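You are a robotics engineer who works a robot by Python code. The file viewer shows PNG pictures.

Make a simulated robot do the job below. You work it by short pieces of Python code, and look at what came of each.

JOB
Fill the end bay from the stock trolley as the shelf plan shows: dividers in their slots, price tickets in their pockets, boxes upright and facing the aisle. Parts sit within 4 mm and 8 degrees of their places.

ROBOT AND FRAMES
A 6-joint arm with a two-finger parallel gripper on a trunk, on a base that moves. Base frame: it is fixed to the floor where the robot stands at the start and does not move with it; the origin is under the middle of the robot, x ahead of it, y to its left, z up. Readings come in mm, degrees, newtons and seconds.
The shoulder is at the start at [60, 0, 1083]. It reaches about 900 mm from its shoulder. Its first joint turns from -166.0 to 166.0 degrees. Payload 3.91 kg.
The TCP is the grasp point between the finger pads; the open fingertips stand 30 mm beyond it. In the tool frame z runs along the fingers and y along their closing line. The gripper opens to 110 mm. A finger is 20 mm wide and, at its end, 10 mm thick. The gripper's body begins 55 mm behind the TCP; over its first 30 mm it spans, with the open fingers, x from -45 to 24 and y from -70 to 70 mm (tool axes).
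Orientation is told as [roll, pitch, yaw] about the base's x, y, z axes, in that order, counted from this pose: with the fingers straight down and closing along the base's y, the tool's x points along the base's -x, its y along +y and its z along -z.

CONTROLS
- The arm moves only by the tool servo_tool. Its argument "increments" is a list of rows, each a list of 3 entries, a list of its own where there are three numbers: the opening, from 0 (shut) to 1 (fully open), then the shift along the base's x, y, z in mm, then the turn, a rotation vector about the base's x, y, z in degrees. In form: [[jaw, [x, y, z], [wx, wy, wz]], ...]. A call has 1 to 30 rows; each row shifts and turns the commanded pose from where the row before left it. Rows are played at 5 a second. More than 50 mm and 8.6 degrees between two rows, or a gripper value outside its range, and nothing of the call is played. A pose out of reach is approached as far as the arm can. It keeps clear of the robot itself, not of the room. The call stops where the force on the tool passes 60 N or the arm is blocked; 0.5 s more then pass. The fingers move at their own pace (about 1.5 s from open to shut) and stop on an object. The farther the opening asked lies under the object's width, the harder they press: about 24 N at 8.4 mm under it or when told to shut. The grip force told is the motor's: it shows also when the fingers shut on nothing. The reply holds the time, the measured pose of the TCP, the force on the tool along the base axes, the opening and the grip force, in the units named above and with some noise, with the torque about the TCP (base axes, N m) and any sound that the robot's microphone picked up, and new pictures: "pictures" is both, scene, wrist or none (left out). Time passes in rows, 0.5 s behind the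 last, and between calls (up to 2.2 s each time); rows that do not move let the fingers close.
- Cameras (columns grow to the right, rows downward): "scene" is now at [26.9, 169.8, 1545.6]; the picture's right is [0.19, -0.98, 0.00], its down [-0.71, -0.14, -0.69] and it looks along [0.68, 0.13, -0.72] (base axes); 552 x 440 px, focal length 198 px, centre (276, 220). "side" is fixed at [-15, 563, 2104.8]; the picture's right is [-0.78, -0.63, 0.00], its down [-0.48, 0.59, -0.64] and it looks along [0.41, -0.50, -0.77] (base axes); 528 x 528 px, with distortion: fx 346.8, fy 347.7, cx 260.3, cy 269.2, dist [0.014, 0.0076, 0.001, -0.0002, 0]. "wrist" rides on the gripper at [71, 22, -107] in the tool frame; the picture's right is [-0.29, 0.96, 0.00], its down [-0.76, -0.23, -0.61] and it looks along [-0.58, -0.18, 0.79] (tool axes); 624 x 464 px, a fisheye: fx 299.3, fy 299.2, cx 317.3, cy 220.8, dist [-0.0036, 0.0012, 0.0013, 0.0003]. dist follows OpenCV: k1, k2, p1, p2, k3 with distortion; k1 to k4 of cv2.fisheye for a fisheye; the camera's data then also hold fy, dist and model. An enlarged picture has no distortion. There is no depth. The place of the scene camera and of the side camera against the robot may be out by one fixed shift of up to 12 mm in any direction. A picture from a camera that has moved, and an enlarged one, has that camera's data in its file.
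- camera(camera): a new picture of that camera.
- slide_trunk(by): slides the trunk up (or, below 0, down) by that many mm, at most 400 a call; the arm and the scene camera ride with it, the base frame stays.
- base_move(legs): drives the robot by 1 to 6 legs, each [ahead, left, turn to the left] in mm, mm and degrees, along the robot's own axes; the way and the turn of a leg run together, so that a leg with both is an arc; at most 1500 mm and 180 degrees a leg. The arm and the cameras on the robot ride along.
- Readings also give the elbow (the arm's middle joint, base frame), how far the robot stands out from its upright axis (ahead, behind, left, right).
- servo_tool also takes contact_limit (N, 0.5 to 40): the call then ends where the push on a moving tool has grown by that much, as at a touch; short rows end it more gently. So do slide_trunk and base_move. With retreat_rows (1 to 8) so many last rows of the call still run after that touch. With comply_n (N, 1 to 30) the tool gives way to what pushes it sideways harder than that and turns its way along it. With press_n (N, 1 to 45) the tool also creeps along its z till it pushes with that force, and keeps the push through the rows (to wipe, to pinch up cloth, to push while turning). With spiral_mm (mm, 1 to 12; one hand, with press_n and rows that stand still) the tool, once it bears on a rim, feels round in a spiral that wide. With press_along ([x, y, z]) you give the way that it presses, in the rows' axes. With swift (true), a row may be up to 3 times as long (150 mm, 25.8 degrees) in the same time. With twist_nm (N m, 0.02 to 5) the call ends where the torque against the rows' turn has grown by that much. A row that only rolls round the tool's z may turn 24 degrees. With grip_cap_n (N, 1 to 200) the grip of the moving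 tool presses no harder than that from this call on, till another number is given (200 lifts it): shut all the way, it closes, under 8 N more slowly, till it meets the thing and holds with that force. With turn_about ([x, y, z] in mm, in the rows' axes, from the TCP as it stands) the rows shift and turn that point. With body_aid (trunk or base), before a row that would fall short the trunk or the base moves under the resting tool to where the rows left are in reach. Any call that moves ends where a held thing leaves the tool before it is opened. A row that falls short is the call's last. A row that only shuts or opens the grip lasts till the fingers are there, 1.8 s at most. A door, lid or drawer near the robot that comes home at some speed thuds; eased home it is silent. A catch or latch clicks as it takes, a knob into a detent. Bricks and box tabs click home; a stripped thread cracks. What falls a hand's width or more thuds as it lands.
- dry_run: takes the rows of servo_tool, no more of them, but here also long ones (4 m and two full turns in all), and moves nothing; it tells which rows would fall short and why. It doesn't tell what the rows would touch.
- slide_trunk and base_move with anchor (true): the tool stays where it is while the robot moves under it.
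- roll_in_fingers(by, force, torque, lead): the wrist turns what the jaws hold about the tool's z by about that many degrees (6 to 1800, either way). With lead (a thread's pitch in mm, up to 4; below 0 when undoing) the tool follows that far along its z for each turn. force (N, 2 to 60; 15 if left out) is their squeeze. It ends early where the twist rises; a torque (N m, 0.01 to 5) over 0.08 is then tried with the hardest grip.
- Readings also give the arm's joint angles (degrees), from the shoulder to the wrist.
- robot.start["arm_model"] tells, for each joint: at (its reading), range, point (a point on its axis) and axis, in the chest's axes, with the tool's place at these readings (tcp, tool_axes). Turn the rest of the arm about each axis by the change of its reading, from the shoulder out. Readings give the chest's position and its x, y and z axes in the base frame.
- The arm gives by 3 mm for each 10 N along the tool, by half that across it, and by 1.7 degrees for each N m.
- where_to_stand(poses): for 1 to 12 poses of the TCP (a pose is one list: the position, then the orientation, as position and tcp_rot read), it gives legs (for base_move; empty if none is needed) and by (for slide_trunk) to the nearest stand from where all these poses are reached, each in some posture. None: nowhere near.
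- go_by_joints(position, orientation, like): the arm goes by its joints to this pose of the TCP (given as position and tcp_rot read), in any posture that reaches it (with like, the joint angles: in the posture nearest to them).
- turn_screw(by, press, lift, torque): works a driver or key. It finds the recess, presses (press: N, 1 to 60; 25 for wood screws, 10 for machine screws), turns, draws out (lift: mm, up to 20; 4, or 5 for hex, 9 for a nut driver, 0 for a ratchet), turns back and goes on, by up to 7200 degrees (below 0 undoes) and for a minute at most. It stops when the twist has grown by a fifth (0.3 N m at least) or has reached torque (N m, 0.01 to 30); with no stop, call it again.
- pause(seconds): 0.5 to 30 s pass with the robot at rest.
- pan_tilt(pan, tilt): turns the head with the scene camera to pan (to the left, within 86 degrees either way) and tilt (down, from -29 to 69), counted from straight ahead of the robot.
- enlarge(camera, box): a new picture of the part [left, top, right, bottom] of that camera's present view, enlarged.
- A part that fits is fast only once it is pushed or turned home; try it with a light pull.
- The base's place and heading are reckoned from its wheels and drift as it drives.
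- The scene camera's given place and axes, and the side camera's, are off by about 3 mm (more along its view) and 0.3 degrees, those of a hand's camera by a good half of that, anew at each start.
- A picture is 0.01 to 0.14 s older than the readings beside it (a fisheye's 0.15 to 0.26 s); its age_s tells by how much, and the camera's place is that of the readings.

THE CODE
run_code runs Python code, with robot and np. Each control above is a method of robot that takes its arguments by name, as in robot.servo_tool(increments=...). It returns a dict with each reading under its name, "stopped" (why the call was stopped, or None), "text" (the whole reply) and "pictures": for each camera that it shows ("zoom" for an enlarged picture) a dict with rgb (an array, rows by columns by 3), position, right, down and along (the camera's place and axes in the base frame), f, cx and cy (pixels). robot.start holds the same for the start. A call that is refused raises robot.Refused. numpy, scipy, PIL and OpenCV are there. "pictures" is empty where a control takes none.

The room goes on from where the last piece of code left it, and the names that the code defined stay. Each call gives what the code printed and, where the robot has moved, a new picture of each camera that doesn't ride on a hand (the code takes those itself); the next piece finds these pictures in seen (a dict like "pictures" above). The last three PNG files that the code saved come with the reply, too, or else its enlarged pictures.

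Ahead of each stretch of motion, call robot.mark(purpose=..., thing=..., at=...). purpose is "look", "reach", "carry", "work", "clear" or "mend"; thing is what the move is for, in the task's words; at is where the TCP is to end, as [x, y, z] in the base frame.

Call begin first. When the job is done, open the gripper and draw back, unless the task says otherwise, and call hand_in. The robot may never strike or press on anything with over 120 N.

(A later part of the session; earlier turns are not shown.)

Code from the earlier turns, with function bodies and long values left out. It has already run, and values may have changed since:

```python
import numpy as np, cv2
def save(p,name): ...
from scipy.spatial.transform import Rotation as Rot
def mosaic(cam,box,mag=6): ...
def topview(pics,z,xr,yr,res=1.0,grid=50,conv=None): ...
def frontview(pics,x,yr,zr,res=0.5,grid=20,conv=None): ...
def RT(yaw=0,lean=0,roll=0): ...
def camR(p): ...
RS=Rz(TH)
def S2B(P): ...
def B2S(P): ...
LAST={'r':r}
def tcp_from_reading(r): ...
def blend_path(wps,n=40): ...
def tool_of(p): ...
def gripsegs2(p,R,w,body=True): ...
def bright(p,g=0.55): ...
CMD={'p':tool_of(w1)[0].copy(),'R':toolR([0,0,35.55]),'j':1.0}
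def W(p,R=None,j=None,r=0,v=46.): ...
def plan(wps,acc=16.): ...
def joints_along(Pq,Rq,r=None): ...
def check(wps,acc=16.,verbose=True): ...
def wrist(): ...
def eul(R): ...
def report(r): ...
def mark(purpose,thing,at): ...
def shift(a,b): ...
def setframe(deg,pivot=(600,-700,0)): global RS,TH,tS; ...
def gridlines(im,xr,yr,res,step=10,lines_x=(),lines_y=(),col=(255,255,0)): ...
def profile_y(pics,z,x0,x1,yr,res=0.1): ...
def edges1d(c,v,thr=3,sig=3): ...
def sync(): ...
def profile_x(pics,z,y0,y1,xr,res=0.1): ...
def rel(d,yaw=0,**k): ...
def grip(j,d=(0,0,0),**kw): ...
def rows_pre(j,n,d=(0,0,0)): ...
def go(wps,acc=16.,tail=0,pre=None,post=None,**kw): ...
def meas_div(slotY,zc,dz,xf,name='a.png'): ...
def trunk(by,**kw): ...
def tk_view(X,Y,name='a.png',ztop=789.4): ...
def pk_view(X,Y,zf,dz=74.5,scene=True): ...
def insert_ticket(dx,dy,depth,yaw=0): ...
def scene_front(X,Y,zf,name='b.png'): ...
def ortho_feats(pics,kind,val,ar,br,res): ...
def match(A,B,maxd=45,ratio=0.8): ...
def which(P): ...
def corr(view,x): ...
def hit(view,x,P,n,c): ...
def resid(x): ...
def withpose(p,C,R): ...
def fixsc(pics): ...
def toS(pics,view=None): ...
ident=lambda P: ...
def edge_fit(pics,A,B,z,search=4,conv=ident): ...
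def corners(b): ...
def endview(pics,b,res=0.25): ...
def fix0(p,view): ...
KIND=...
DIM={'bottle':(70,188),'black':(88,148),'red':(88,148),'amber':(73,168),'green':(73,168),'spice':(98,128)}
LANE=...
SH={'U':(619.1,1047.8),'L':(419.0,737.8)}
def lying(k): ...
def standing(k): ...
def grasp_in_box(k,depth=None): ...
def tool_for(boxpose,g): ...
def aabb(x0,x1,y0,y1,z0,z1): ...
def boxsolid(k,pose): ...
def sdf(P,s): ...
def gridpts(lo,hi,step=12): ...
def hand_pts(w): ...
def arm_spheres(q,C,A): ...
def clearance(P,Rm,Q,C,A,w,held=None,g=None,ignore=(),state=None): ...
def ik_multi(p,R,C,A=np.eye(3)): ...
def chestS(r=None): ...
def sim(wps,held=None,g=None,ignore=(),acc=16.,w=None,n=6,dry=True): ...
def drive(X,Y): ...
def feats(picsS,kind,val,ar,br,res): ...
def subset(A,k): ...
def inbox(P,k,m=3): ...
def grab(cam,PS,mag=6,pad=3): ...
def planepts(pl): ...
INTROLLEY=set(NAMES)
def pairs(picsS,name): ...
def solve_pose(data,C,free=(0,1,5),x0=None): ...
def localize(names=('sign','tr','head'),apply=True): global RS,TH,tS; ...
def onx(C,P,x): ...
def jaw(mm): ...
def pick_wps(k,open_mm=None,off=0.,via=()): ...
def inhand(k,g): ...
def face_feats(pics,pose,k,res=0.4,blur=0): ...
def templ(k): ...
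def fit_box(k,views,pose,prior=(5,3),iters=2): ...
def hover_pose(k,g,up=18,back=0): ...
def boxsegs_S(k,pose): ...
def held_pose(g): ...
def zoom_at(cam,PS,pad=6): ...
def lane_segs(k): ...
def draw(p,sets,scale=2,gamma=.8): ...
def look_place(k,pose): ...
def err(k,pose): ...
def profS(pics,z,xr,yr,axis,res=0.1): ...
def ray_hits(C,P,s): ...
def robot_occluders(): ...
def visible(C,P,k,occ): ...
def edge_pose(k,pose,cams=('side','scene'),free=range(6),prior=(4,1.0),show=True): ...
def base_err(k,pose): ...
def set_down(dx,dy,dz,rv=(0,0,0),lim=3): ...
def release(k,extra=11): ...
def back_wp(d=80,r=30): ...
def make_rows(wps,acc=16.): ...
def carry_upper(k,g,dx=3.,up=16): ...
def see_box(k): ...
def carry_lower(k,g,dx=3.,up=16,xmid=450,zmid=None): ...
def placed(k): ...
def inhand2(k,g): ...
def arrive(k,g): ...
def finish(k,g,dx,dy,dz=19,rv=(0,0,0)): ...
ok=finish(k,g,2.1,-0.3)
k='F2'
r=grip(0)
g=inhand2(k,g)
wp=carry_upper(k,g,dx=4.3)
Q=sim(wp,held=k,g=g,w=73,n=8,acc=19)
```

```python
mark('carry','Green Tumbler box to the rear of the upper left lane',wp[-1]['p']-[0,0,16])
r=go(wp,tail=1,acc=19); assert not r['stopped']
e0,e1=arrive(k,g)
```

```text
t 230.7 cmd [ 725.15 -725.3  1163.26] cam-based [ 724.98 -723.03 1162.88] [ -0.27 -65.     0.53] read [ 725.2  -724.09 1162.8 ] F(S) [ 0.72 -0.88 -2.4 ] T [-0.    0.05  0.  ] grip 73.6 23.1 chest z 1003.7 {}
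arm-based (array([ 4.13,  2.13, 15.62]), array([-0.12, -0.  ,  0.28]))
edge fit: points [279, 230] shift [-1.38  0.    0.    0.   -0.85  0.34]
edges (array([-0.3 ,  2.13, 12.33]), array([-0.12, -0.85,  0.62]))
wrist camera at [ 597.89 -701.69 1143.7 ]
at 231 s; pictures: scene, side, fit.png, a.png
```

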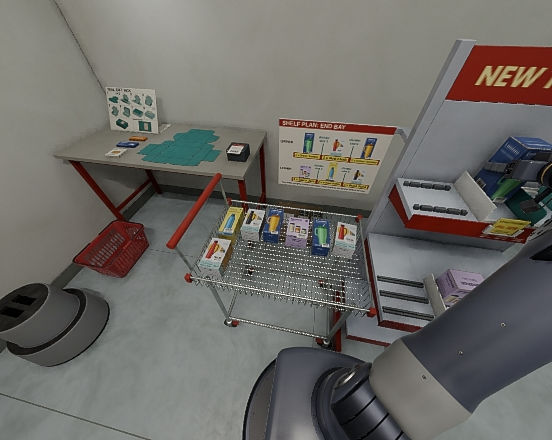

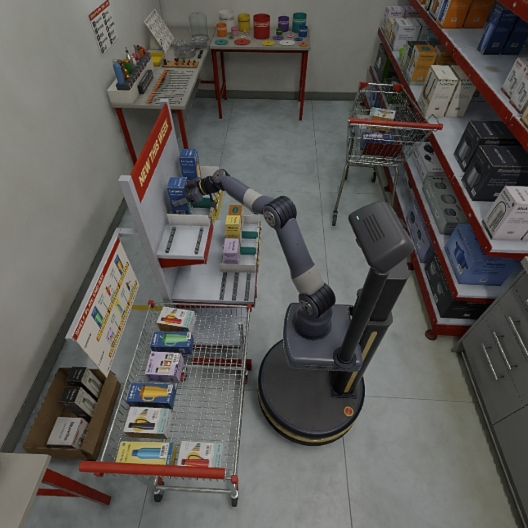

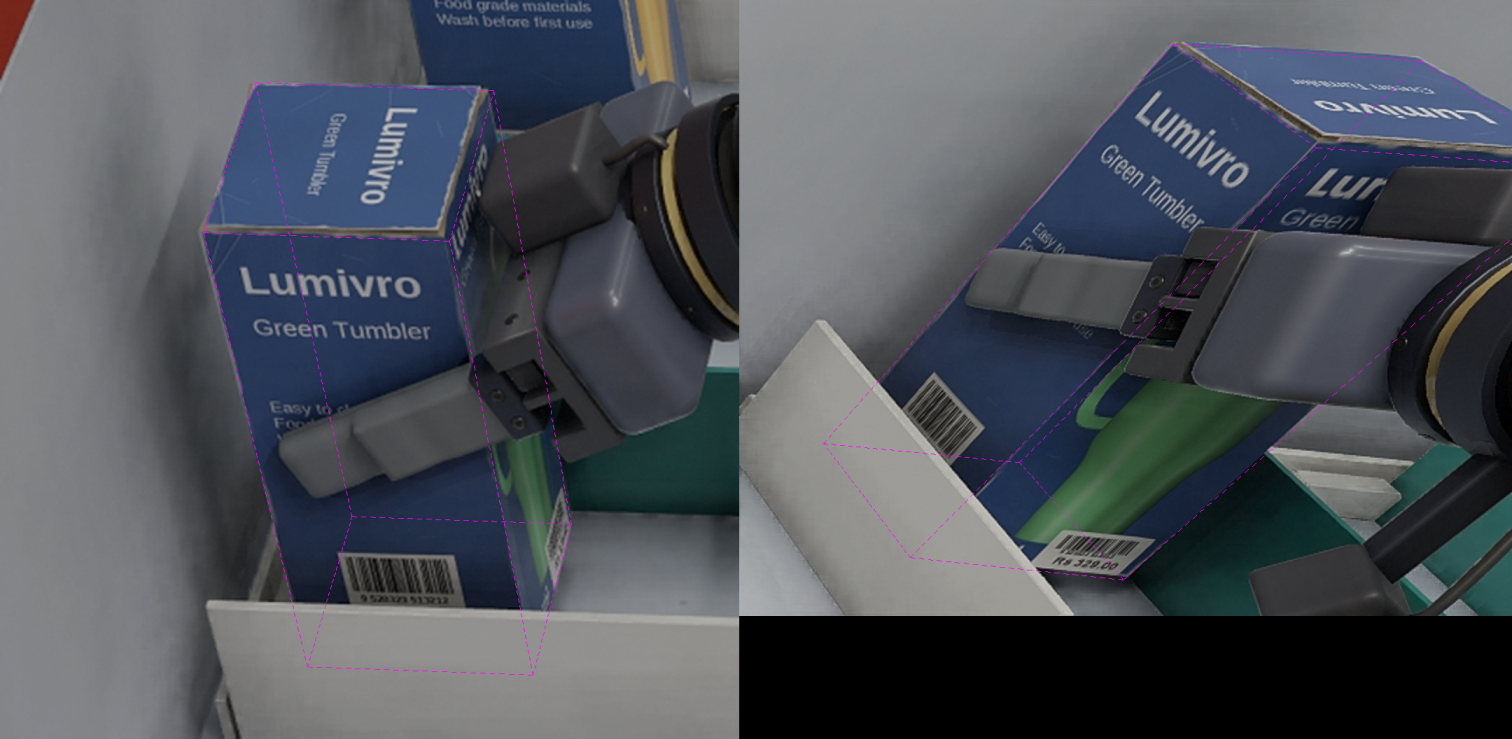

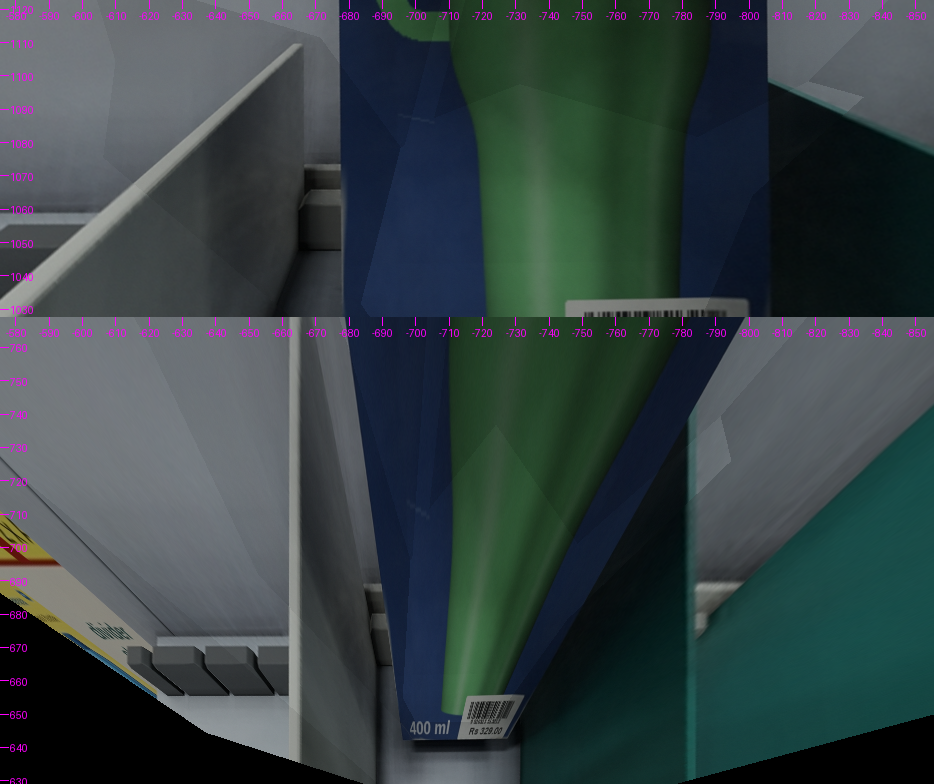

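```python
ok=finish(k,g,0.9,-1.8,rv=(0,0.3,-0.4)); assert ok
r=release(k,extra=14)
k='B5'; wp,g=pick_wps(k,open_mm=88,off=0.,via=[back_wp(100,30),W((520,-600,1160),RT(0,45),r=80),W((600,-300,930),RT(0,5),r=80)])
Q=sim(wp,n=8); print([round(x[0],2) for x in plan(wp)[0]]); print(Q[::3,:7].round(0))
```

```text
stopped: stopped in row 6: the force on the tool changed by as much as was asked; the commanded pose now lies on the row's line, as far along as the tool got
t 232.5 cmd [ 726.05 -727.1  1147.65] cam-based [ 727.04 -724.27 1147.65] [ -0.36 -64.94   0.  ] read [ 726.65 -724.64 1148.4 ] F(S) [ 0.93 -0.42  0.2 ] T [-0.   -0.02 -0.02] grip 73.6 23.4 chest z 1003.6 {}
arm-based (array([6.08, 0.7 , 0.38]), array([-0.15,  0.06, -0.32]))
edge fit: points [245, 212] shift [-1.84  0.    0.    0.    0.07  0.26]
edges (array([-0.16,  0.7 , -2.92]), array([-0.15,  0.13, -0.07]))
ok True
t 233.1 cmd [ 726.05 -727.1  1147.65] cam-based [ 726.71 -723.91 1147.84] [ -0.29 -64.89  -0.07] read [ 726.24 -724.35 1148.6 ] F(S) [-0.22  0.03  0.6 ] T [ 0.02  0.01 -0.03] grip 87.5 0.1 chest z 1003.7 {'mean force': [0.11, -0.41, 0.11]}
25 rows; q end [-6. 75.  0. 47. -0. 58.  4.  0.] 
  min [ -6.   7.   0.  47.  -0.  48. -75.   0.] max [53. 75.  0. 98. 61. 64.  4.  0.] step [ 7.  8.  0. 10.  7.  3. 10.]
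  gaps [(('fingers', 'B4'), (3.3, 23)), (('fingers', 'F2'), (5.0, 0)), (('fingers', 'B5'), (7.5, 25)), (('fingers', 'B6'), (8.0, 23)), (('body', 'F2'), (8.1, 0)), (('fingers', 'Ufascia'), (13.1, 13)), (('fingers', 'bracket1'), (16.2, 13)), (('fingers', 'Udiv0'), (17.1, 0))]
   every row is in reach
[0.79, 0.79, 0.79, 0.79, 0.79, 0.79, 0.79, 0.79, 0.79, 0.79, 0.79, 0.79, 0.79, 0.79, 0.79, 0.79, 0.8, 0.8, 0.8, 0.8, 0.8, 0.8, 0.8, 0.8, 0.8]
[[ 45.  43.   0.  51.  59.  48. -72.]
 [ 50.  36.   0.  59.  61.  52. -75.]
 [ 52.  20.   0.  75.  51.  56. -71.]
 [ 42.   7.   0.  92.  31.  54. -55.]
 [ 20.  11.   0.  98.  11.  48. -26.]
 [  2.  24.   0.  94.   1.  51.  -3.]
 [ -5.  46.   0.  75.  -0.  56.   4.]
 [ -6.  67.   0.  49.  -0.  64.   4.]
 [ -6.  74.   0.  47.  -0.  59.   4.]]
at 233 s; pictures: scene, side, fit.png
```

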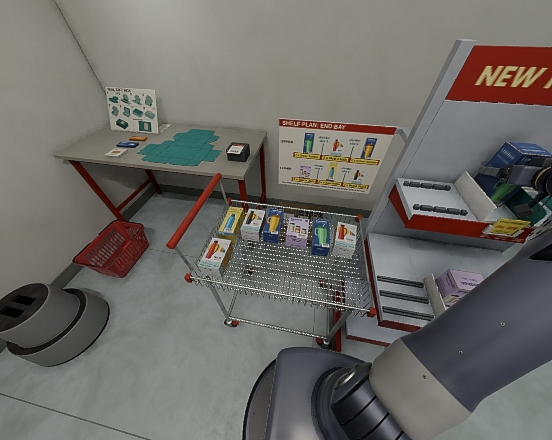

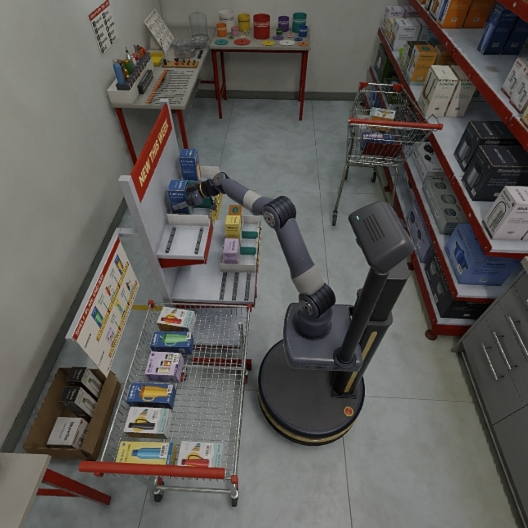

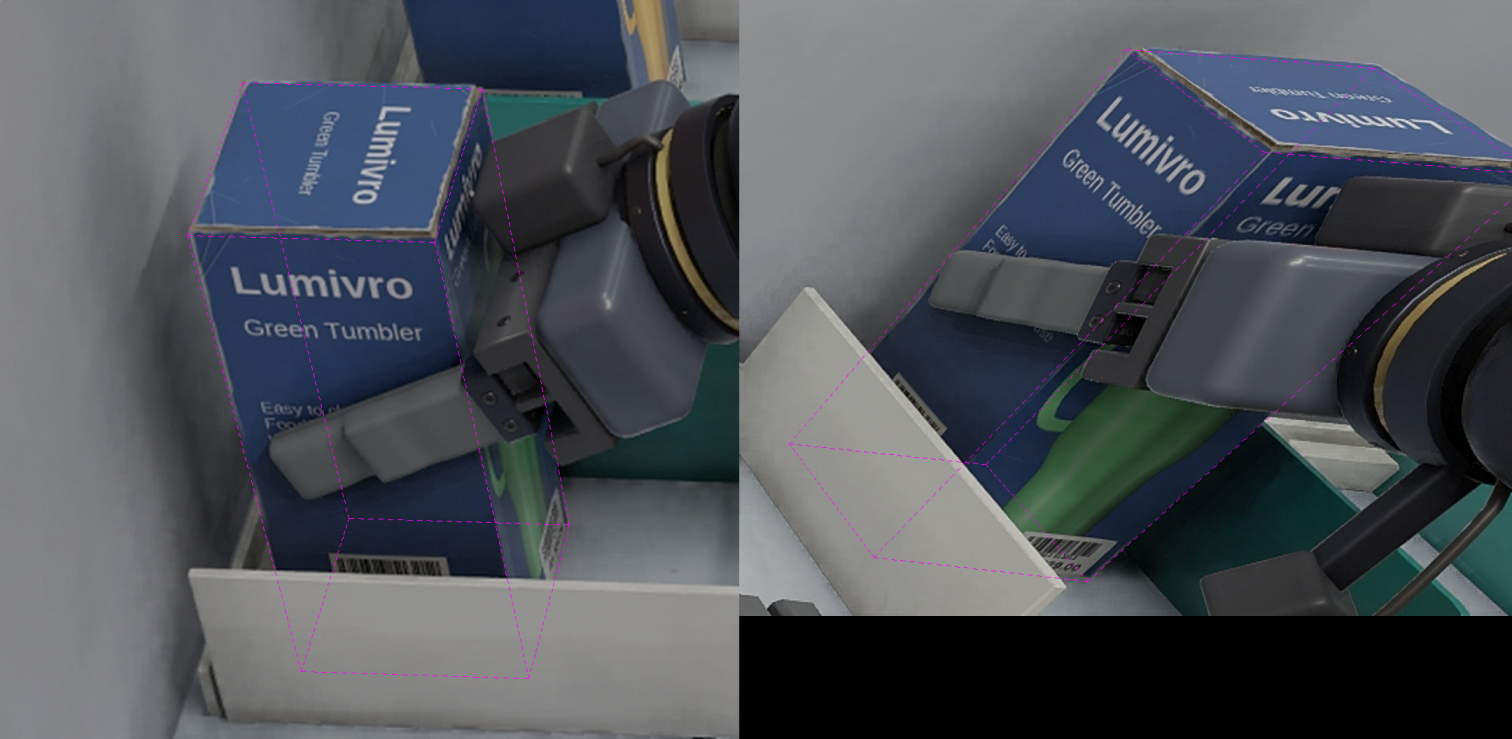

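```python
wp,g=pick_wps(k,open_mm=86,off=-2.,via=[back_wp(100,30),W((490,-590,1160),RT(0,45),r=80),W((570,-290,930),RT(0,5),r=80)])
for w_ in wp[-2:]: w_['p']=w_['p']+[-2,0,0]
Q=sim(wp,n=8)
mark('reach','second Green Tumbler box',wp[-1]['p'])
r=go(wp); assert not r['stopped']
r=grip(0); assert 70<r['grip_width']<75
g=inhand2(k,g); INTROLLEY.discard(k)
placed('F2')
def carry_front(k,g,mid,dx=4.3,up=42,back=8,xin=None,lift=110):
    "hover with the box's bottom above the ticket, a little in front of the rear box"
    p0=B2S(CMD['p']); R0=RS.T@CMD['R']; ph,Rh=hover_pose(k,g,up=up,back=back); ph=ph+[dx,0,0]
    return [W(p0+[0,0,lift],R0,r=45,v=42)]+mid+[W((xin or ph[0]-115,ph[1]+4,ph[2]+30),Rh,r=50,v=48.5),W(ph,Rh,v=36)]
wp=carry_front(k,g,[W((500,-330,1000),RT(0,22),r=110,v=48.5)])
Q=sim(wp,held=k,g=g,w=73,n=8,acc=19); print(Q[::3,:7].round(0))
```

```text
26 rows; q end [-6. 75.  0. 47. -0. 58.  4.  0.] 
  min [ -6.   2.   0.  47.  -1.  48. -75.   0.] max [ 53.  75.   0. 103.  61.  64.   5.   0.] step [ 8.  8.  0. 11.  7.  4. 11.]
  gaps [(('fingers', 'B5'), (4.6, 26)), (('fingers', 'F2'), (5.0, 0)), (('fingers', 'B4'), (6.3, 24)), (('fingers', 'B6'), (6.8, 26)), (('body', 'F2'), (8.1, 0)), (('fingers', 'Udiv0'), (17.1, 0)), (('fingers', 'Udiv1'), (19.1, 0)), (('camera', 'Utick0'), (21.0, 0))]
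   every row is in reach
t 239.3 cmd [ 758.26 -265.74  719.2 ] cam-based [ 758.18 -265.38  719.58] [-0.2   0.24  1.92] read [ 757.7 -265.   719.2] F(S) [-0.45 -0.29  0.2 ] T [-0.01  0.01  0.01] grip 86.2 0.1 chest z 1003.5 {}
t 240.5 cmd [ 758.26 -265.74  719.2 ] cam-based [ 756.66 -265.85  720.09] [-0.11  0.12  1.97] read [ 758.03 -265.24  719.5 ] F(S) [-0.78 -0.06  2.7 ] T [ 0.03 -0.33 -0.02] grip 73.7 23.9 chest z 1003.5 {'mean force': [0.05, 0.03, 1.23]}
in hand: matches [52] err 0.2 grasp point in box [  4.51   0.19 -25.91] (planned [  6.   0. -28.] ) turn [-0.  0. -0.]
edge fit: points [343, 313] shift [-1.06 -0.83  0.    0.    0.    0.03]
F2 placed (Y reads about 2.5 high): (array([-1.06,  1.67,  0.  ]), array([0.  , 0.  , 0.03]))
23 rows; q end [  54.   35.    0.   74.  104.   56. -113.    0.] 
  min [  -6.   -3.    0.   47.   -1.   34. -113.    0.] max [ 64.  75.   0. 115. 104.  65.   4.   0.] step [10.  9.  0. 13. 16.  7. 20.]
  gaps [(('box', 'F2'), (6.7, 23)), (('fingers', 'B4'), (12.8, 0)), (('fingers', 'B6'), (13.2, 2)), (('box', 'Utick0'), (13.6, 22)), (('box', 'Ufascia'), (17.7, 12)), (('box', 'B6'), (18.6, 2)), (('box', 'bracket1'), (19.5, 12)), (('box', 'Udiv0'), (20.8, 20))]
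   every row is in reach
[[  -6.   75.    0.   47.    0.   58.    4.]
 [  -6.   66.    0.   49.    0.   64.    4.]
 [  -4.   42.    0.   80.   -1.   50.    3.]
 [  -1.   15.    0.  106.   -0.   40.   -0.]
 [  23.   -3.    0.  115.   26.   34.  -40.]
 [  49.    3.    0.  108.   68.   45.  -91.]
 [  63.   18.    0.   92.   92.   63. -109.]
 [  57.   32.    0.   78.  102.   60. -113.]]
at 240 s; pictures: scene, side, face.png, fit.png
```

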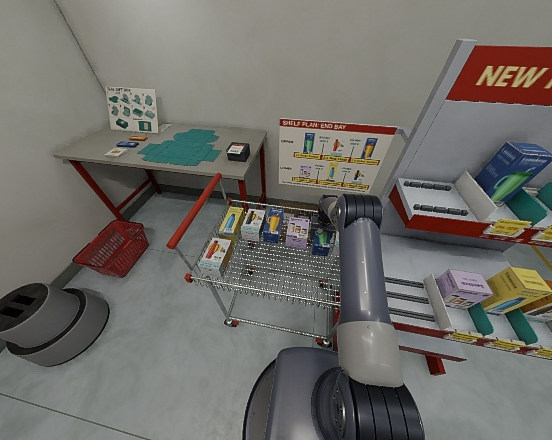

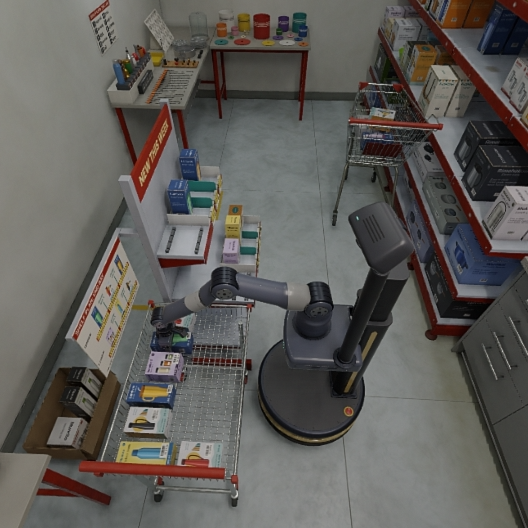

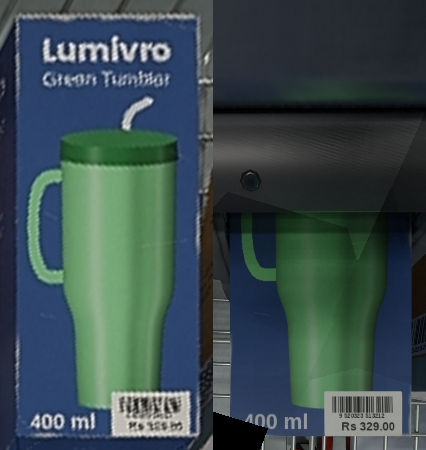

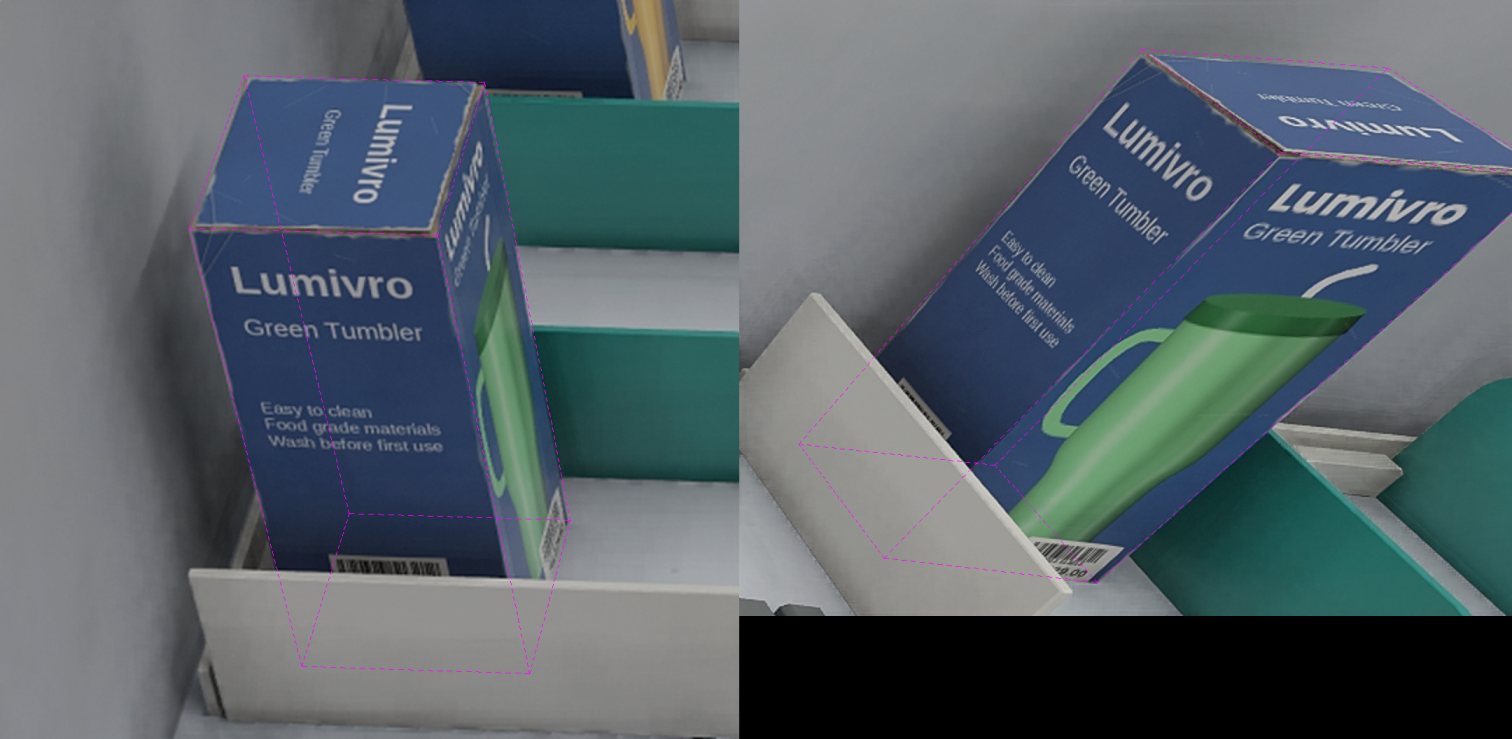

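```python
wp=carry_front(k,g,[W((500,-330,1000),RT(0,22),r=110,v=48.5)])
for w_ in wp: print(w_['p'], Rot.from_matrix(w_['R']).as_euler('xyz',degrees=True).round(0))
Q=sim(wp,held=k,g=g,acc=19)
mark('carry','Green Tumbler box',hover_pose(k,g,up=0)[0])
r=go(wp,tail=1,acc=19)
assert not r['stopped']
e0,e1=arrive(k,g)
```

```text
[ 758.26 -265.74  829.2 ] [ 180.    0. -178.]
[ 500. -330. 1000.] [180.  22. 180.]
[ 529.61 -721.3  1208.31] [-0. 90.  0.]
[ 644.61 -725.3  1178.31] [-0. 90.  0.]
23 rows; q end [  54.   35.    0.   74.  104.   56. -113.    0.] 
  min [  -6.   -3.    0.   47.   -1.   34. -113.    0.] max [ 64.  75.   0. 115. 104.  65.   4.   0.] step [10.  9.  0. 13. 16.  7. 20.]
  gaps [(('box', 'F2'), (6.7, 23)), (('box', 'Utick0'), (13.6, 22)), (('box', 'Ufascia'), (17.7, 12)), (('box', 'B6'), (18.6, 2)), (('box', 'bracket1'), (19.5, 12)), (('box', 'Udiv0'), (20.8, 20))]
   every row is in reach
t 246.3 cmd [ 644.61 -725.3  1178.31] cam-based [ 645.43 -725.58 1177.49] [  9.92 -89.63  -9.93] read [ 646.2  -724.91 1179.6 ] F(S) [ 0.02 -0.14 -2.8 ] T [0.04 0.02 0.02] grip 73.7 23.9 chest z 1003.0 {}
arm-based (array([-3.46, -0.18, 41.11]), array([ 0.06,  0.37, -0.01]))
edge fit: points [363, 181] shift [ 0.43  0.    0.    0.   -0.22  0.3 ]
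edges (array([-7.01, -0.19, 37.81]), array([0.06, 0.15, 0.29]))
wrist camera at [ 537.97 -703.49 1107.2 ]
at 246 s; pictures: scene, side, fit.png, a.png
```

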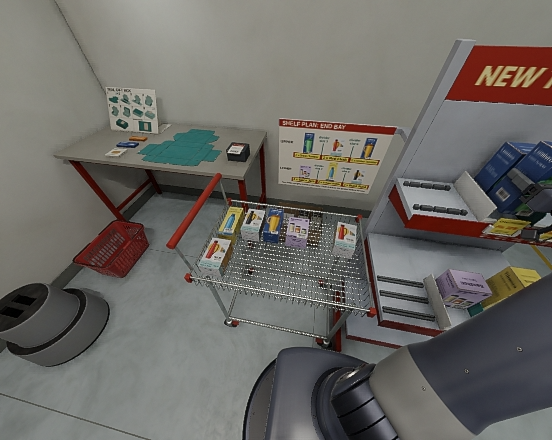

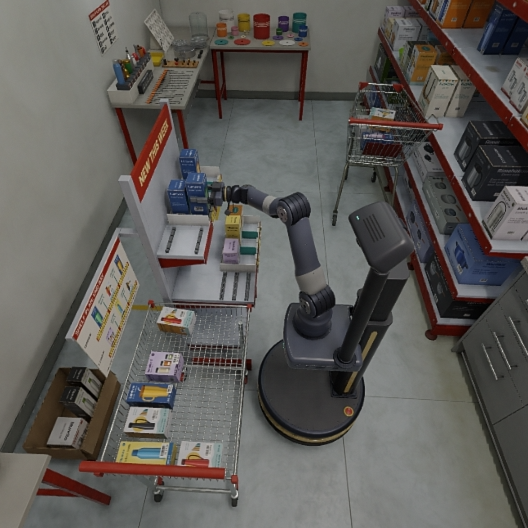

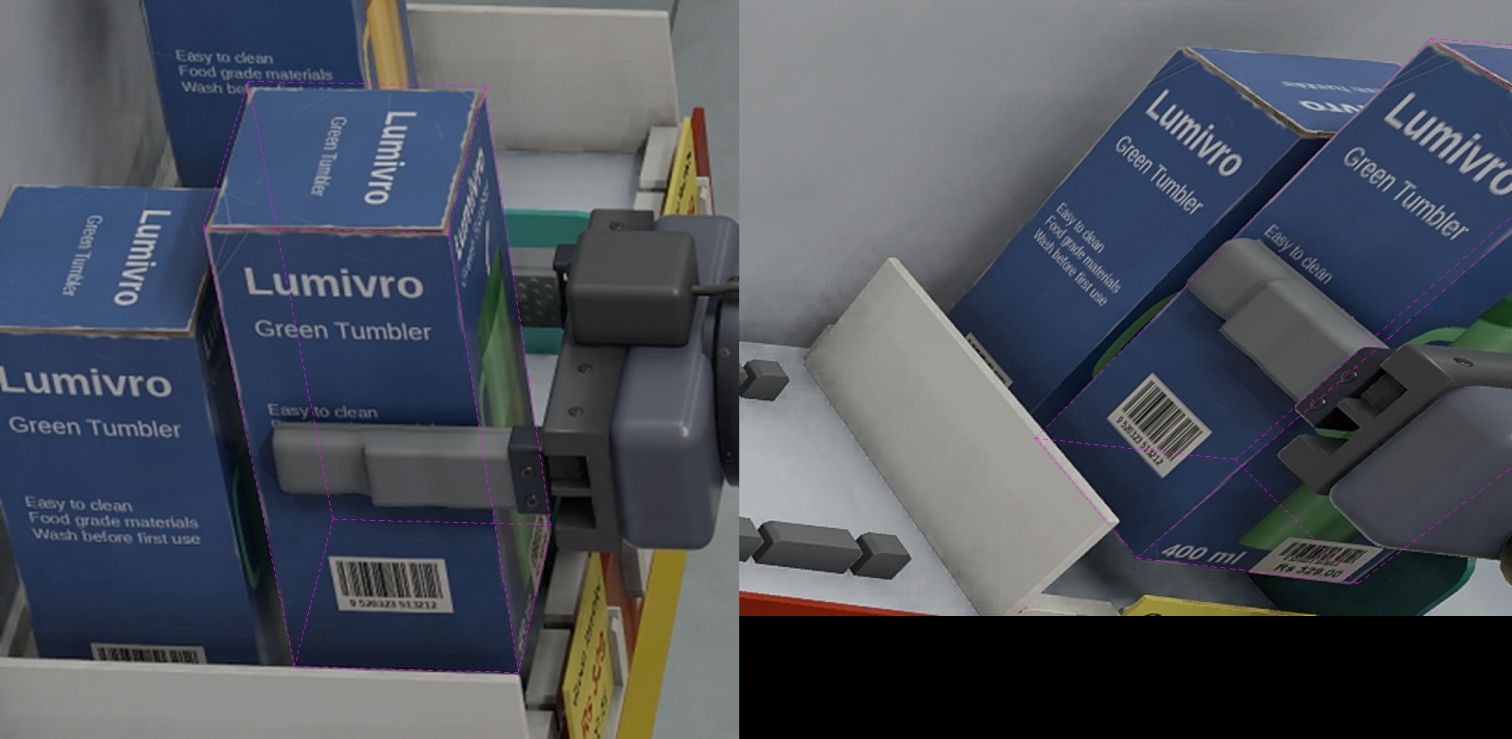

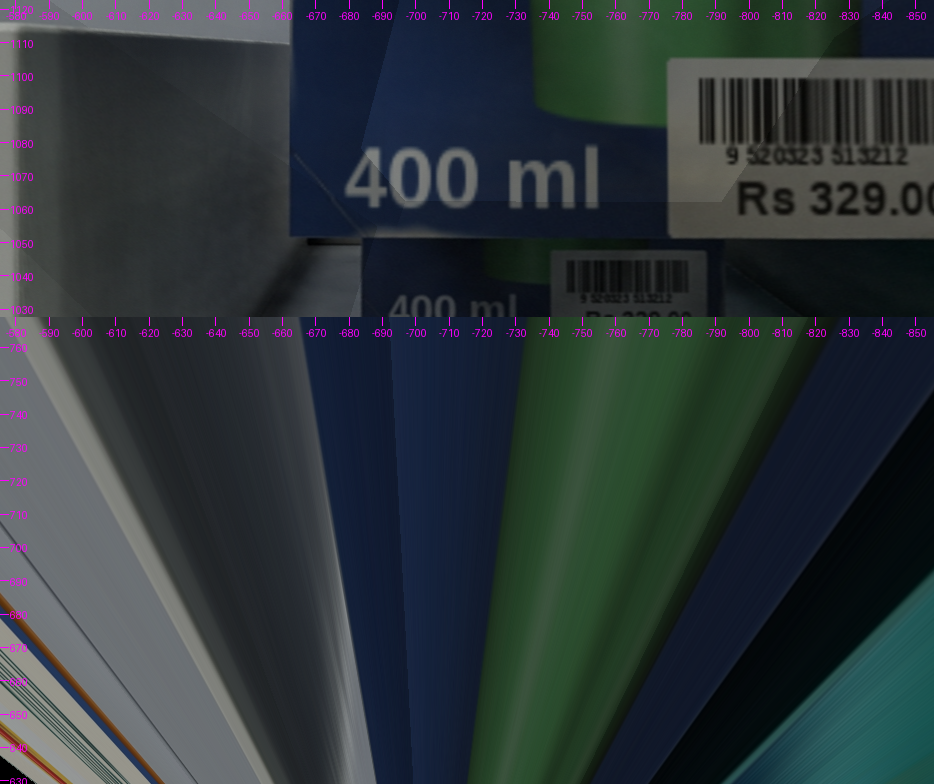

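```python
def set_down2(dx,dy,dz,rv=(0,0,0),lim=3,d1=16):
    Rn=Rot.from_rotvec(rv,degrees=True).as_matrix()@RS.T@CMD['R']; p=B2S(CMD['p'])
    wps=[W(p+[dx,dy,-d1],Rn,r=4,v=5),W(p+[dx,dy,-dz],Rn,v=4.5)]
    rows,Pq,Rq,full=plan(wps,4)
    r=robot.servo_tool(increments=rows,contact_limit=lim); LAST['r']=r
    pt,Rt=tool_of(wrist()); CMD['R']=full[-1]['R'].copy(); CMD['p']=full[-1]['p'].copy()
    if r['stopped']: CMD['p'][2]=pt[2]
    print('stopped:',r['stopped']); report(r); return r
def finish2(k,g,dx,dy,dz=43,rv=(0,0,0)):
    r=set_down2(dx,dy,dz,rv=rv)
    pose=held_pose(g); e0=base_err(k,pose); print('arm-based',e0)
    pe=edge_pose(k,(pose[0]-[4.3,0,3.3],pose[1]),free=(0,4,5),prior=(3,.5)); e1=base_err(k,pe); print('edges',e1)
    ok=abs(e0[0][2])<3 and abs(e1[0][0])<1.8 and abs(e0[0][1])<2.6; print('ok',ok); return ok
p=B2S(CMD['p']); Rn=RS.T@CMD['R']
Q=sim([W(p+[7,0,-16],Rn,r=4,v=5),W(p+[7,0,-43],Rn,v=4.5)],held=k,g=g,acc=4,n=10)
```

```text
11 rows; q end [  53.   39.    0.   76.  107.   57. -120.    0.] 
  min [  53.   35.    0.   74.  103.   56. -120.    0.] max [  54.   39.    0.   76.  107.   57. -113.    0.] step [0. 0. 0. 0. 0. 0. 1.]
  gaps [(('box', 'Uboard'), (-1.0, 11)), (('box', 'F2'), (-0.3, 5)), (('box', 'Ucomb'), (6.6, 11)), (('body', 'Udiv1'), (14.0, 11)), (('body', 'Udiv0'), (14.5, 11)), (('fingers', 'F2'), (15.8, 11)), (('box', 'Utick0'), (17.4, 1)), (('box', 'Ufascia'), (18.6, 11)), (('box', 'Udiv1'), (21.2, 0)), (('box', 'Udiv0'), (23.3, 11))]
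   every row is in reach
at 246 s; pictures: scene, side
```

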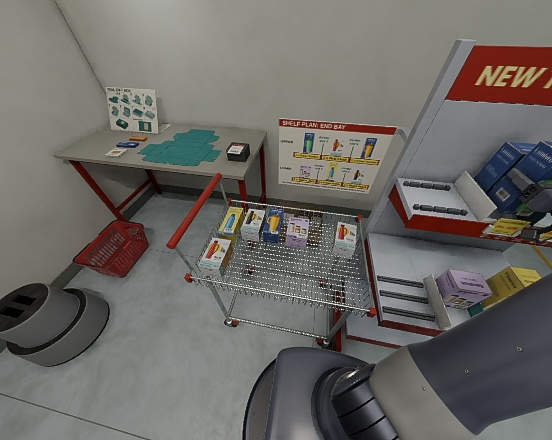

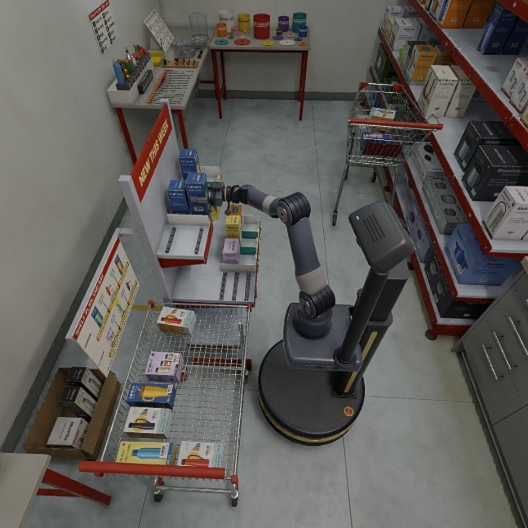

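```python
ok=finish2(k,g,6.5,0,43)
```

```text
stopped: stopped in row 11: the force on the tool changed by as much as was asked; the commanded pose now lies on the row's line, as far along as the tool got
t 249.1 cmd [ 651.11 -725.3  1140.16] cam-based [ 650.6  -724.19 1140.16] [-69.66 -89.86  69.69] read [ 650.37 -722.85 1139.7 ] F(S) [ 0.21  0.46 -0.8 ] T [ 0.02  0.01 -0.01] grip 73.7 23.6 chest z 1002.9 {}
arm-based (array([2.21, 0.91, 3.84]), array([-0.13,  0.05,  0.03]))
edge fit: points [294, 166] shift [ 0.69  0.    0.    0.   -0.11 -0.16]
edges (array([-1.22,  0.91,  0.54]), array([-0.13, -0.07, -0.13]))
ok False
at 249 s; pictures: scene, side, fit.png
```

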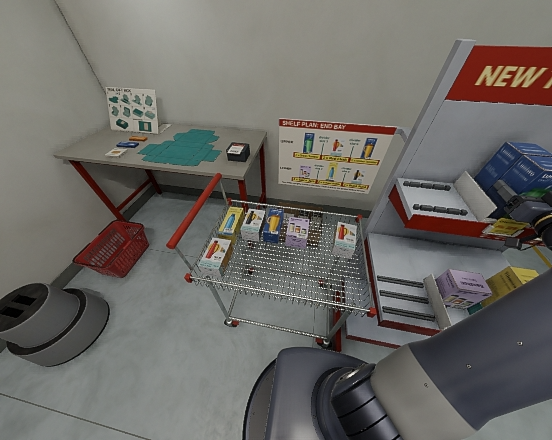

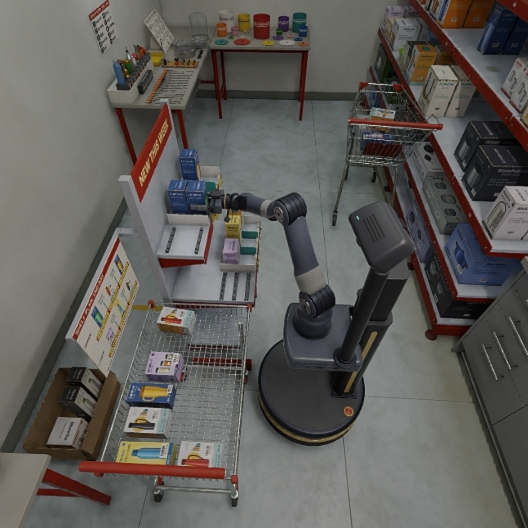

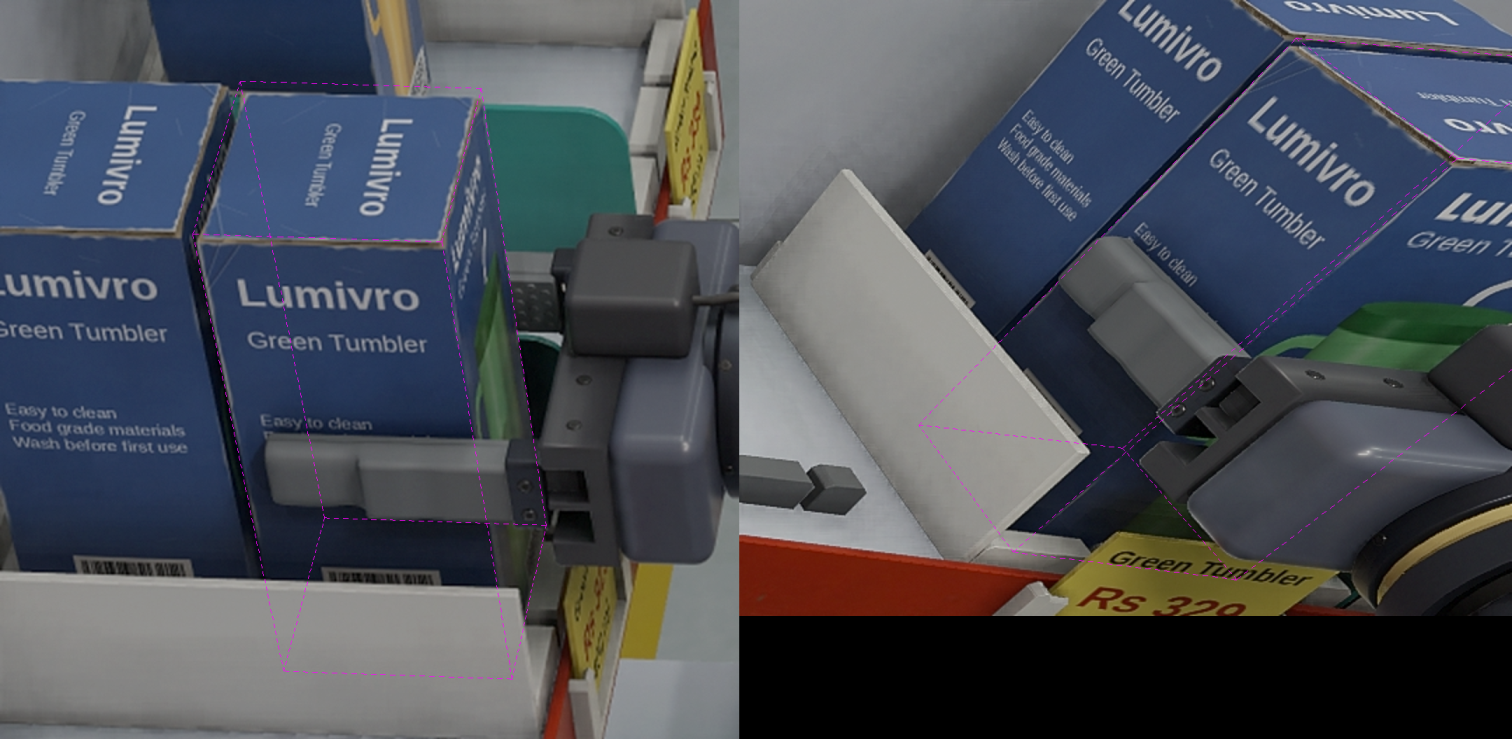

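```python
st=standing(k); pe=edge_pose(k,(st[0]+[0,0.9,-2],st[1]),free=(0,2,4,5),prior=(5,1)); print('front',base_err(k,pe))
st=standing('F2'); pe2=edge_pose('F2',(st[0]+[0,0.0,-2],st[1]),free=(0,2,4,5),prior=(5,1)); print('rear',base_err('F2',pe2))
wr=robot.camera(camera='wrist')['pictures']['wrist']; save(wr['rgb'],'a.png')
```

```text
edge fit: points [291, 167] shift [-0.99  0.   -0.54  0.   -0.3   0.52]
front (array([-0.56,  0.9 , -2.54]), array([ 0.  , -0.3 ,  0.52]))
edge fit: points [321, 278] shift [-0.87  0.    0.31  0.    0.25 -0.41]
rear (array([-1.24,  0.  , -1.69]), array([ 0.  ,  0.25, -0.41]))
at 249 s; pictures: fit.png, a.png
```

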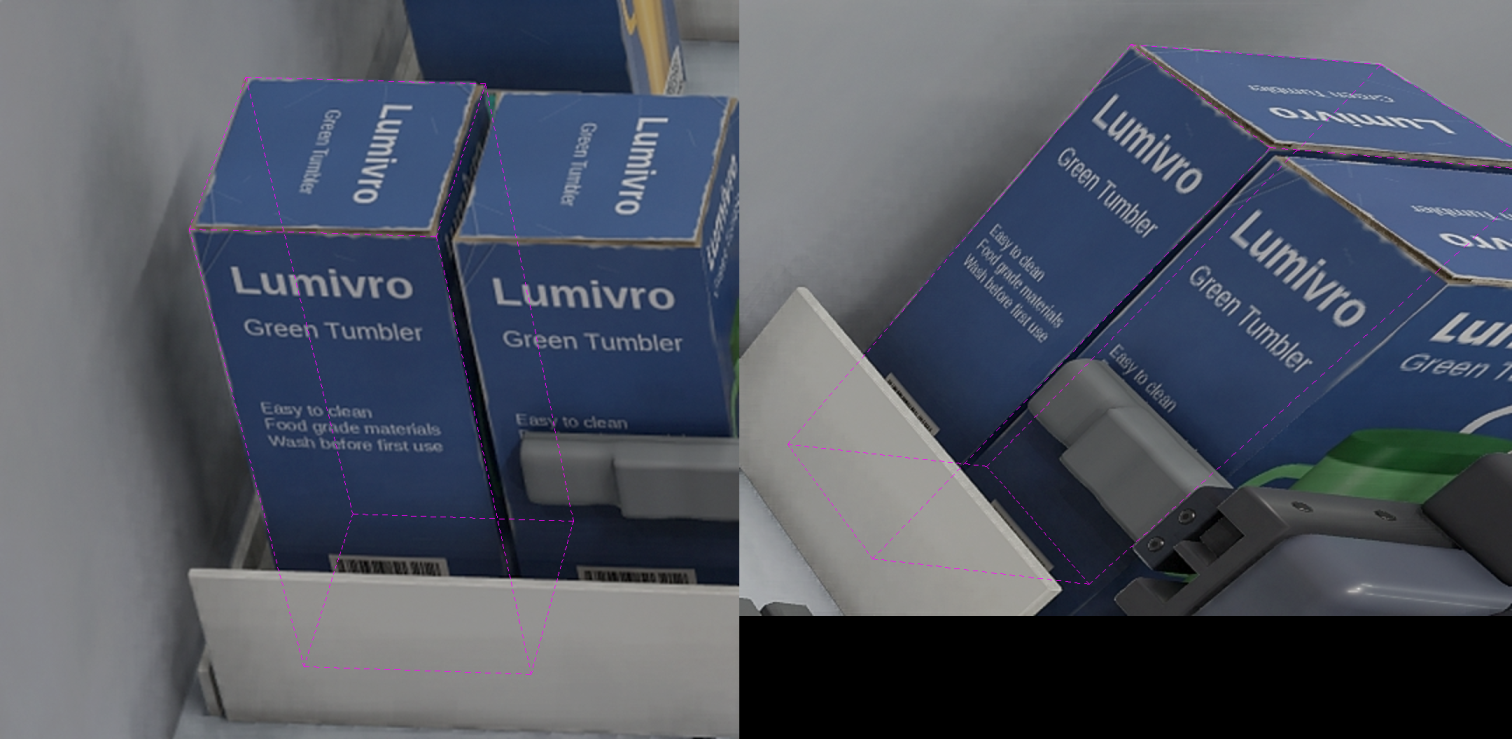

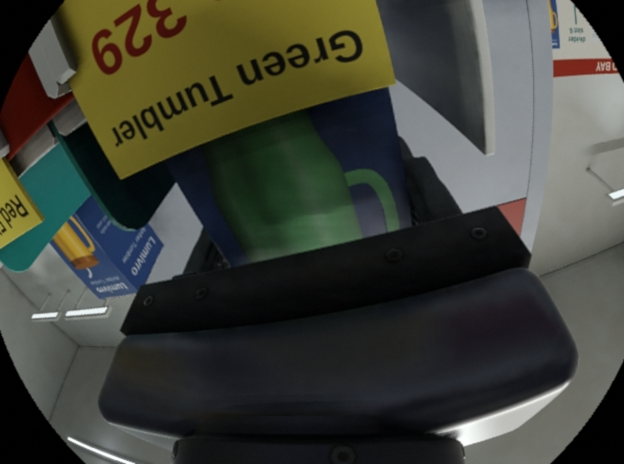

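```python
r=release(k)
k='B4'
wp,g=pick_wps(k,110,via=[back_wp(110,r=45),W((500,-420,1080),RT(0,40),r=110,v=48.5),W((700,-190,900),RT(0,3),r=70,v=48.5,j=1.0)])
for w_ in wp[-2:]: w_['p']=w_['p']+[-2.5,-1.5,0]
for w_ in wp: print(w_['p'],w_['j'])
Q=sim(wp,acc=19,n=8)
```

```text
t 249.8 cmd [ 651.11 -725.3  1140.16] cam-based [ 650.62 -724.58 1140.11] [-57.52 -89.87  57.55] read [ 650.5  -723.19 1139.7 ] F(S) [-1.66  0.08  1.  ] T [-0.01  0.01 -0.02] grip 84.5 0.0 chest z 1003.0 {'mean force': [-0.22, 0.19, -0.43]}
[ 541.11 -725.3  1140.16] None
[ 500. -420. 1080.] None
[ 700. -190.  900.] 1.0
[ 777.64 -153.62  799.2 ] 1.0
[ 777.64 -153.62  719.2 ] None
25 rows; q end [-16.  82.   0.  32.  -0.  67.  15.   0.] 
  min [ -16.   -4.    0.   32.   -3.   35. -121.    0.] max [ 63.  82.   0. 113. 107.  72.  15.   0.] step [10.  9.  0. 10. 16.  7. 20.]
  gaps [(('fingers', 'B4'), (4.5, 25)), (('fingers', 'B5'), (5.5, 1)), (('body', 'Udiv0'), (15.8, 0)), (('body', 'Udiv1'), (16.6, 0)), (('fingers', 'F2'), (17.2, 0)), (('fingers', 'B3'), (17.5, 25)), (('fingers', 'Udiv0'), (17.6, 0)), (('fingers', 'Udiv1'), (21.5, 0))]
   every row is in reach
at 250 s; pictures: scene, side
```

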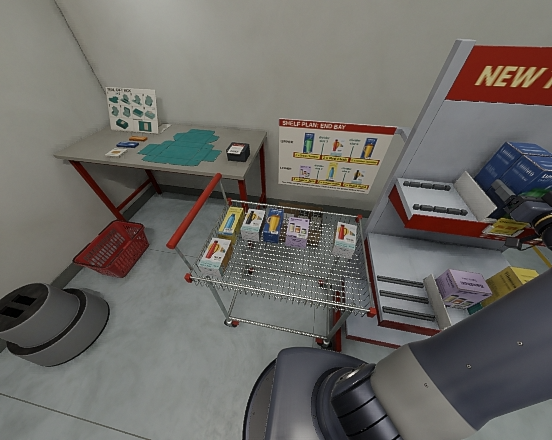

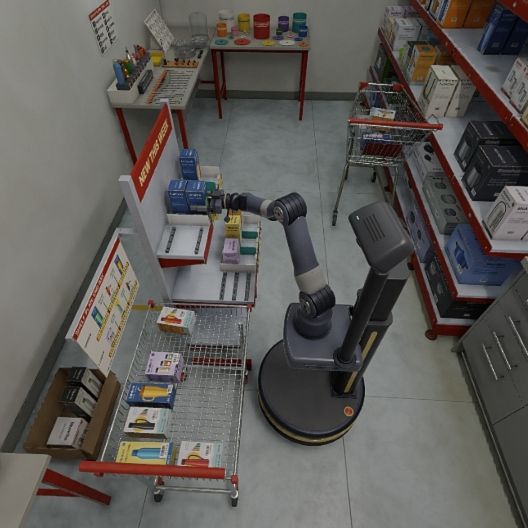

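```python
def sim_from(p,R,q0,wps,held,g,acc=19,n=7,w=None,dC=(0,0,0),ignore=()):
    "simulate a path from a pose that the tool will have later; dC shifts the chest in the shelf frame"
    sv=dict(CMD); CMD['p']=S2B(np.array(p,float)); CMD['R']=RS@R
    try:
        wl=wps() if callable(wps) else wps
        rows,Pq,Rq,full=plan(wl,acc)
        r=dict(LAST['r']); r['joint angles']=list(q0[:7]); r['chest position']=np.array(r['chest position'])+RS@np.array(dC,float)
        Q=joints_along(Pq,Rq,r); C,A=chestS(); C=C+dC
        print(len(rows),'rows; q end',Q[-1].round(0),'\n  min',Q.min(0).round(0),'max',Q.max(0).round(0),'step',np.abs(np.diff(Q[:,:7],axis=0)).max(0).round(0))
        ww=np.full(len(Pq),DIM[KIND[held]][0]) if held else (np.array([CMD['j']]+[x[0] for x in rows])*110 if w is None else np.full(len(Pq),w))
        print('  gaps',clearance(B2S(Pq),RS.T@Rq.as_matrix(),Q,C,A,ww,held,g,ignore)[:n])
    finally: CMD.update(sv)
    return Q
INTROLLEY.discard('B4')
print(hover_pose(k,g,up=0)[0])
Q2=sim_from(wp[-1]['p'],wp[-1]['R'],Q[-1],lambda:carry_front(k,g,[W((440,-330,900),RT(0,25),r=110,v=48.5)],xin=350),k,g)
p,R=hover_pose(k,g,up=42,back=8)
Q3=sim_from(p+[4,0,0],R,Q2[-1],[W(p+[12,0,-16],R,r=4,v=5),W(p+[12,0,-43],R,v=5)],k,g,acc=4)
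Q4=sim_from(p+[12,0,-42],R,Q3[-1],[W(p+[-90,0,-42],R,v=32)],None,g,acc=16,w=109)
INTROLLEY.add('B4')
print(robot.start['arm_model'])
```

```text
[ 450.3 -724.5  819.8]
29 rows; q end [  77.   65.    0.   94.  102.   85. -159.    0.] 
  min [ -16.    9.    0.   32.   -6.    7. -164.    0.] max [ 89.  82.   0. 142. 108.  88.  15.   0.] step [11.  8.  0. 14. 20. 10. 22.]
  gaps [(('box', 'Ldiv0'), (4.2, 26)), (('box', 'F6'), (6.7, 29)), (('box', 'Ldiv1'), (9.5, 29)), (('box', 'Ltick0'), (14.0, 28)), (('fingers', 'F6'), (20.7, 29)), (('fingers', 'B3'), (23.5, 2)), (('box', 'Lcomb'), (30.0, 29))]
11 rows; q end [  76.   71.    0.   91.  104.   86. -162.    0.] 
  min [  76.   65.    0.   91.  102.   85. -162.    0.] max [  77.   71.    0.   94.  104.   86. -159.    0.] step [0. 1. 0. 0. 0. 0. 0.]
  gaps [(('box', 'Lboard'), (-1.0, 11)), (('box', 'F6'), (-1.0, 11)), (('fingers', 'Ldiv0'), (6.0, 11)), (('box', 'Lcomb'), (7.3, 8)), (('box', 'Ldiv1'), (9.5, 0)), (('fingers', 'Ldiv1'), (10.0, 11)), (('box', 'Ldiv0'), (10.0, 4))]
6 rows; q end [  90.   71.    0.   93.   90.   90. -164.    0.] 
  min [  76.   71.    0.   91.   90.   86. -164.    0.] max [  90.   71.    0.   93.  104.   90. -162.    0.] step [4. 0. 0. 1. 4. 1. 1.]
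  gaps [(('fingers', 'Ldiv0'), (7.0, 0)), (('fingers', 'Ldiv1'), (11.0, 0)), (('body', 'Ldiv1'), (11.5, 0)), (('body', 'Ldiv0'), (11.8, 0)), (('fingers', 'F6'), (14.1, 0)), (('fingers', 'F3'), (24.3, 0)), (('body', 'Ltick0'), (26.0, 0))]
{'at': [41.47, -1.35, 0.0, 89.89, 0.0, 91.46, -41.47], 'range': [[-164.0, 164.0], [-84.0, 118.0], [0.0, 0.0], [2.0, 152.0], [-164.0, 164.0], [-115.0, 115.0], [-172.0, 172.0]], 'point': [[60.0, -0.2, -165.5], [60.0, -0.2, 0.2], [58.1, 1.5, 109.3], [31.1, 25.3, 363.4], [112.2, -46.4, 336.1], [283.3, -197.7, 341.9], [283.3, -197.7, 271.9]], 'axis': [[0.0, 0.0002, -1.0], [0.6623, 0.7493, 0.0002], [0.0, 0.0, 0.0], [0.6623, 0.7493, 0.0002], [0.749, -0.6621, 0.0255], [0.6623, 0.7493, 0.0001], [0.0, 0.0001, -1.0]], 'slides': [False, False, False, False, False, False, False], 'tcp': [283.3, -197.7, 136.9], 'tool_axes': [[-1.0, 0.0001, 0.0], [0.0001, 1.0, 0.0001], [0.0, 0.0001, -1.0]]}
at 250 s; pictures: none, as the robot has not moved
```

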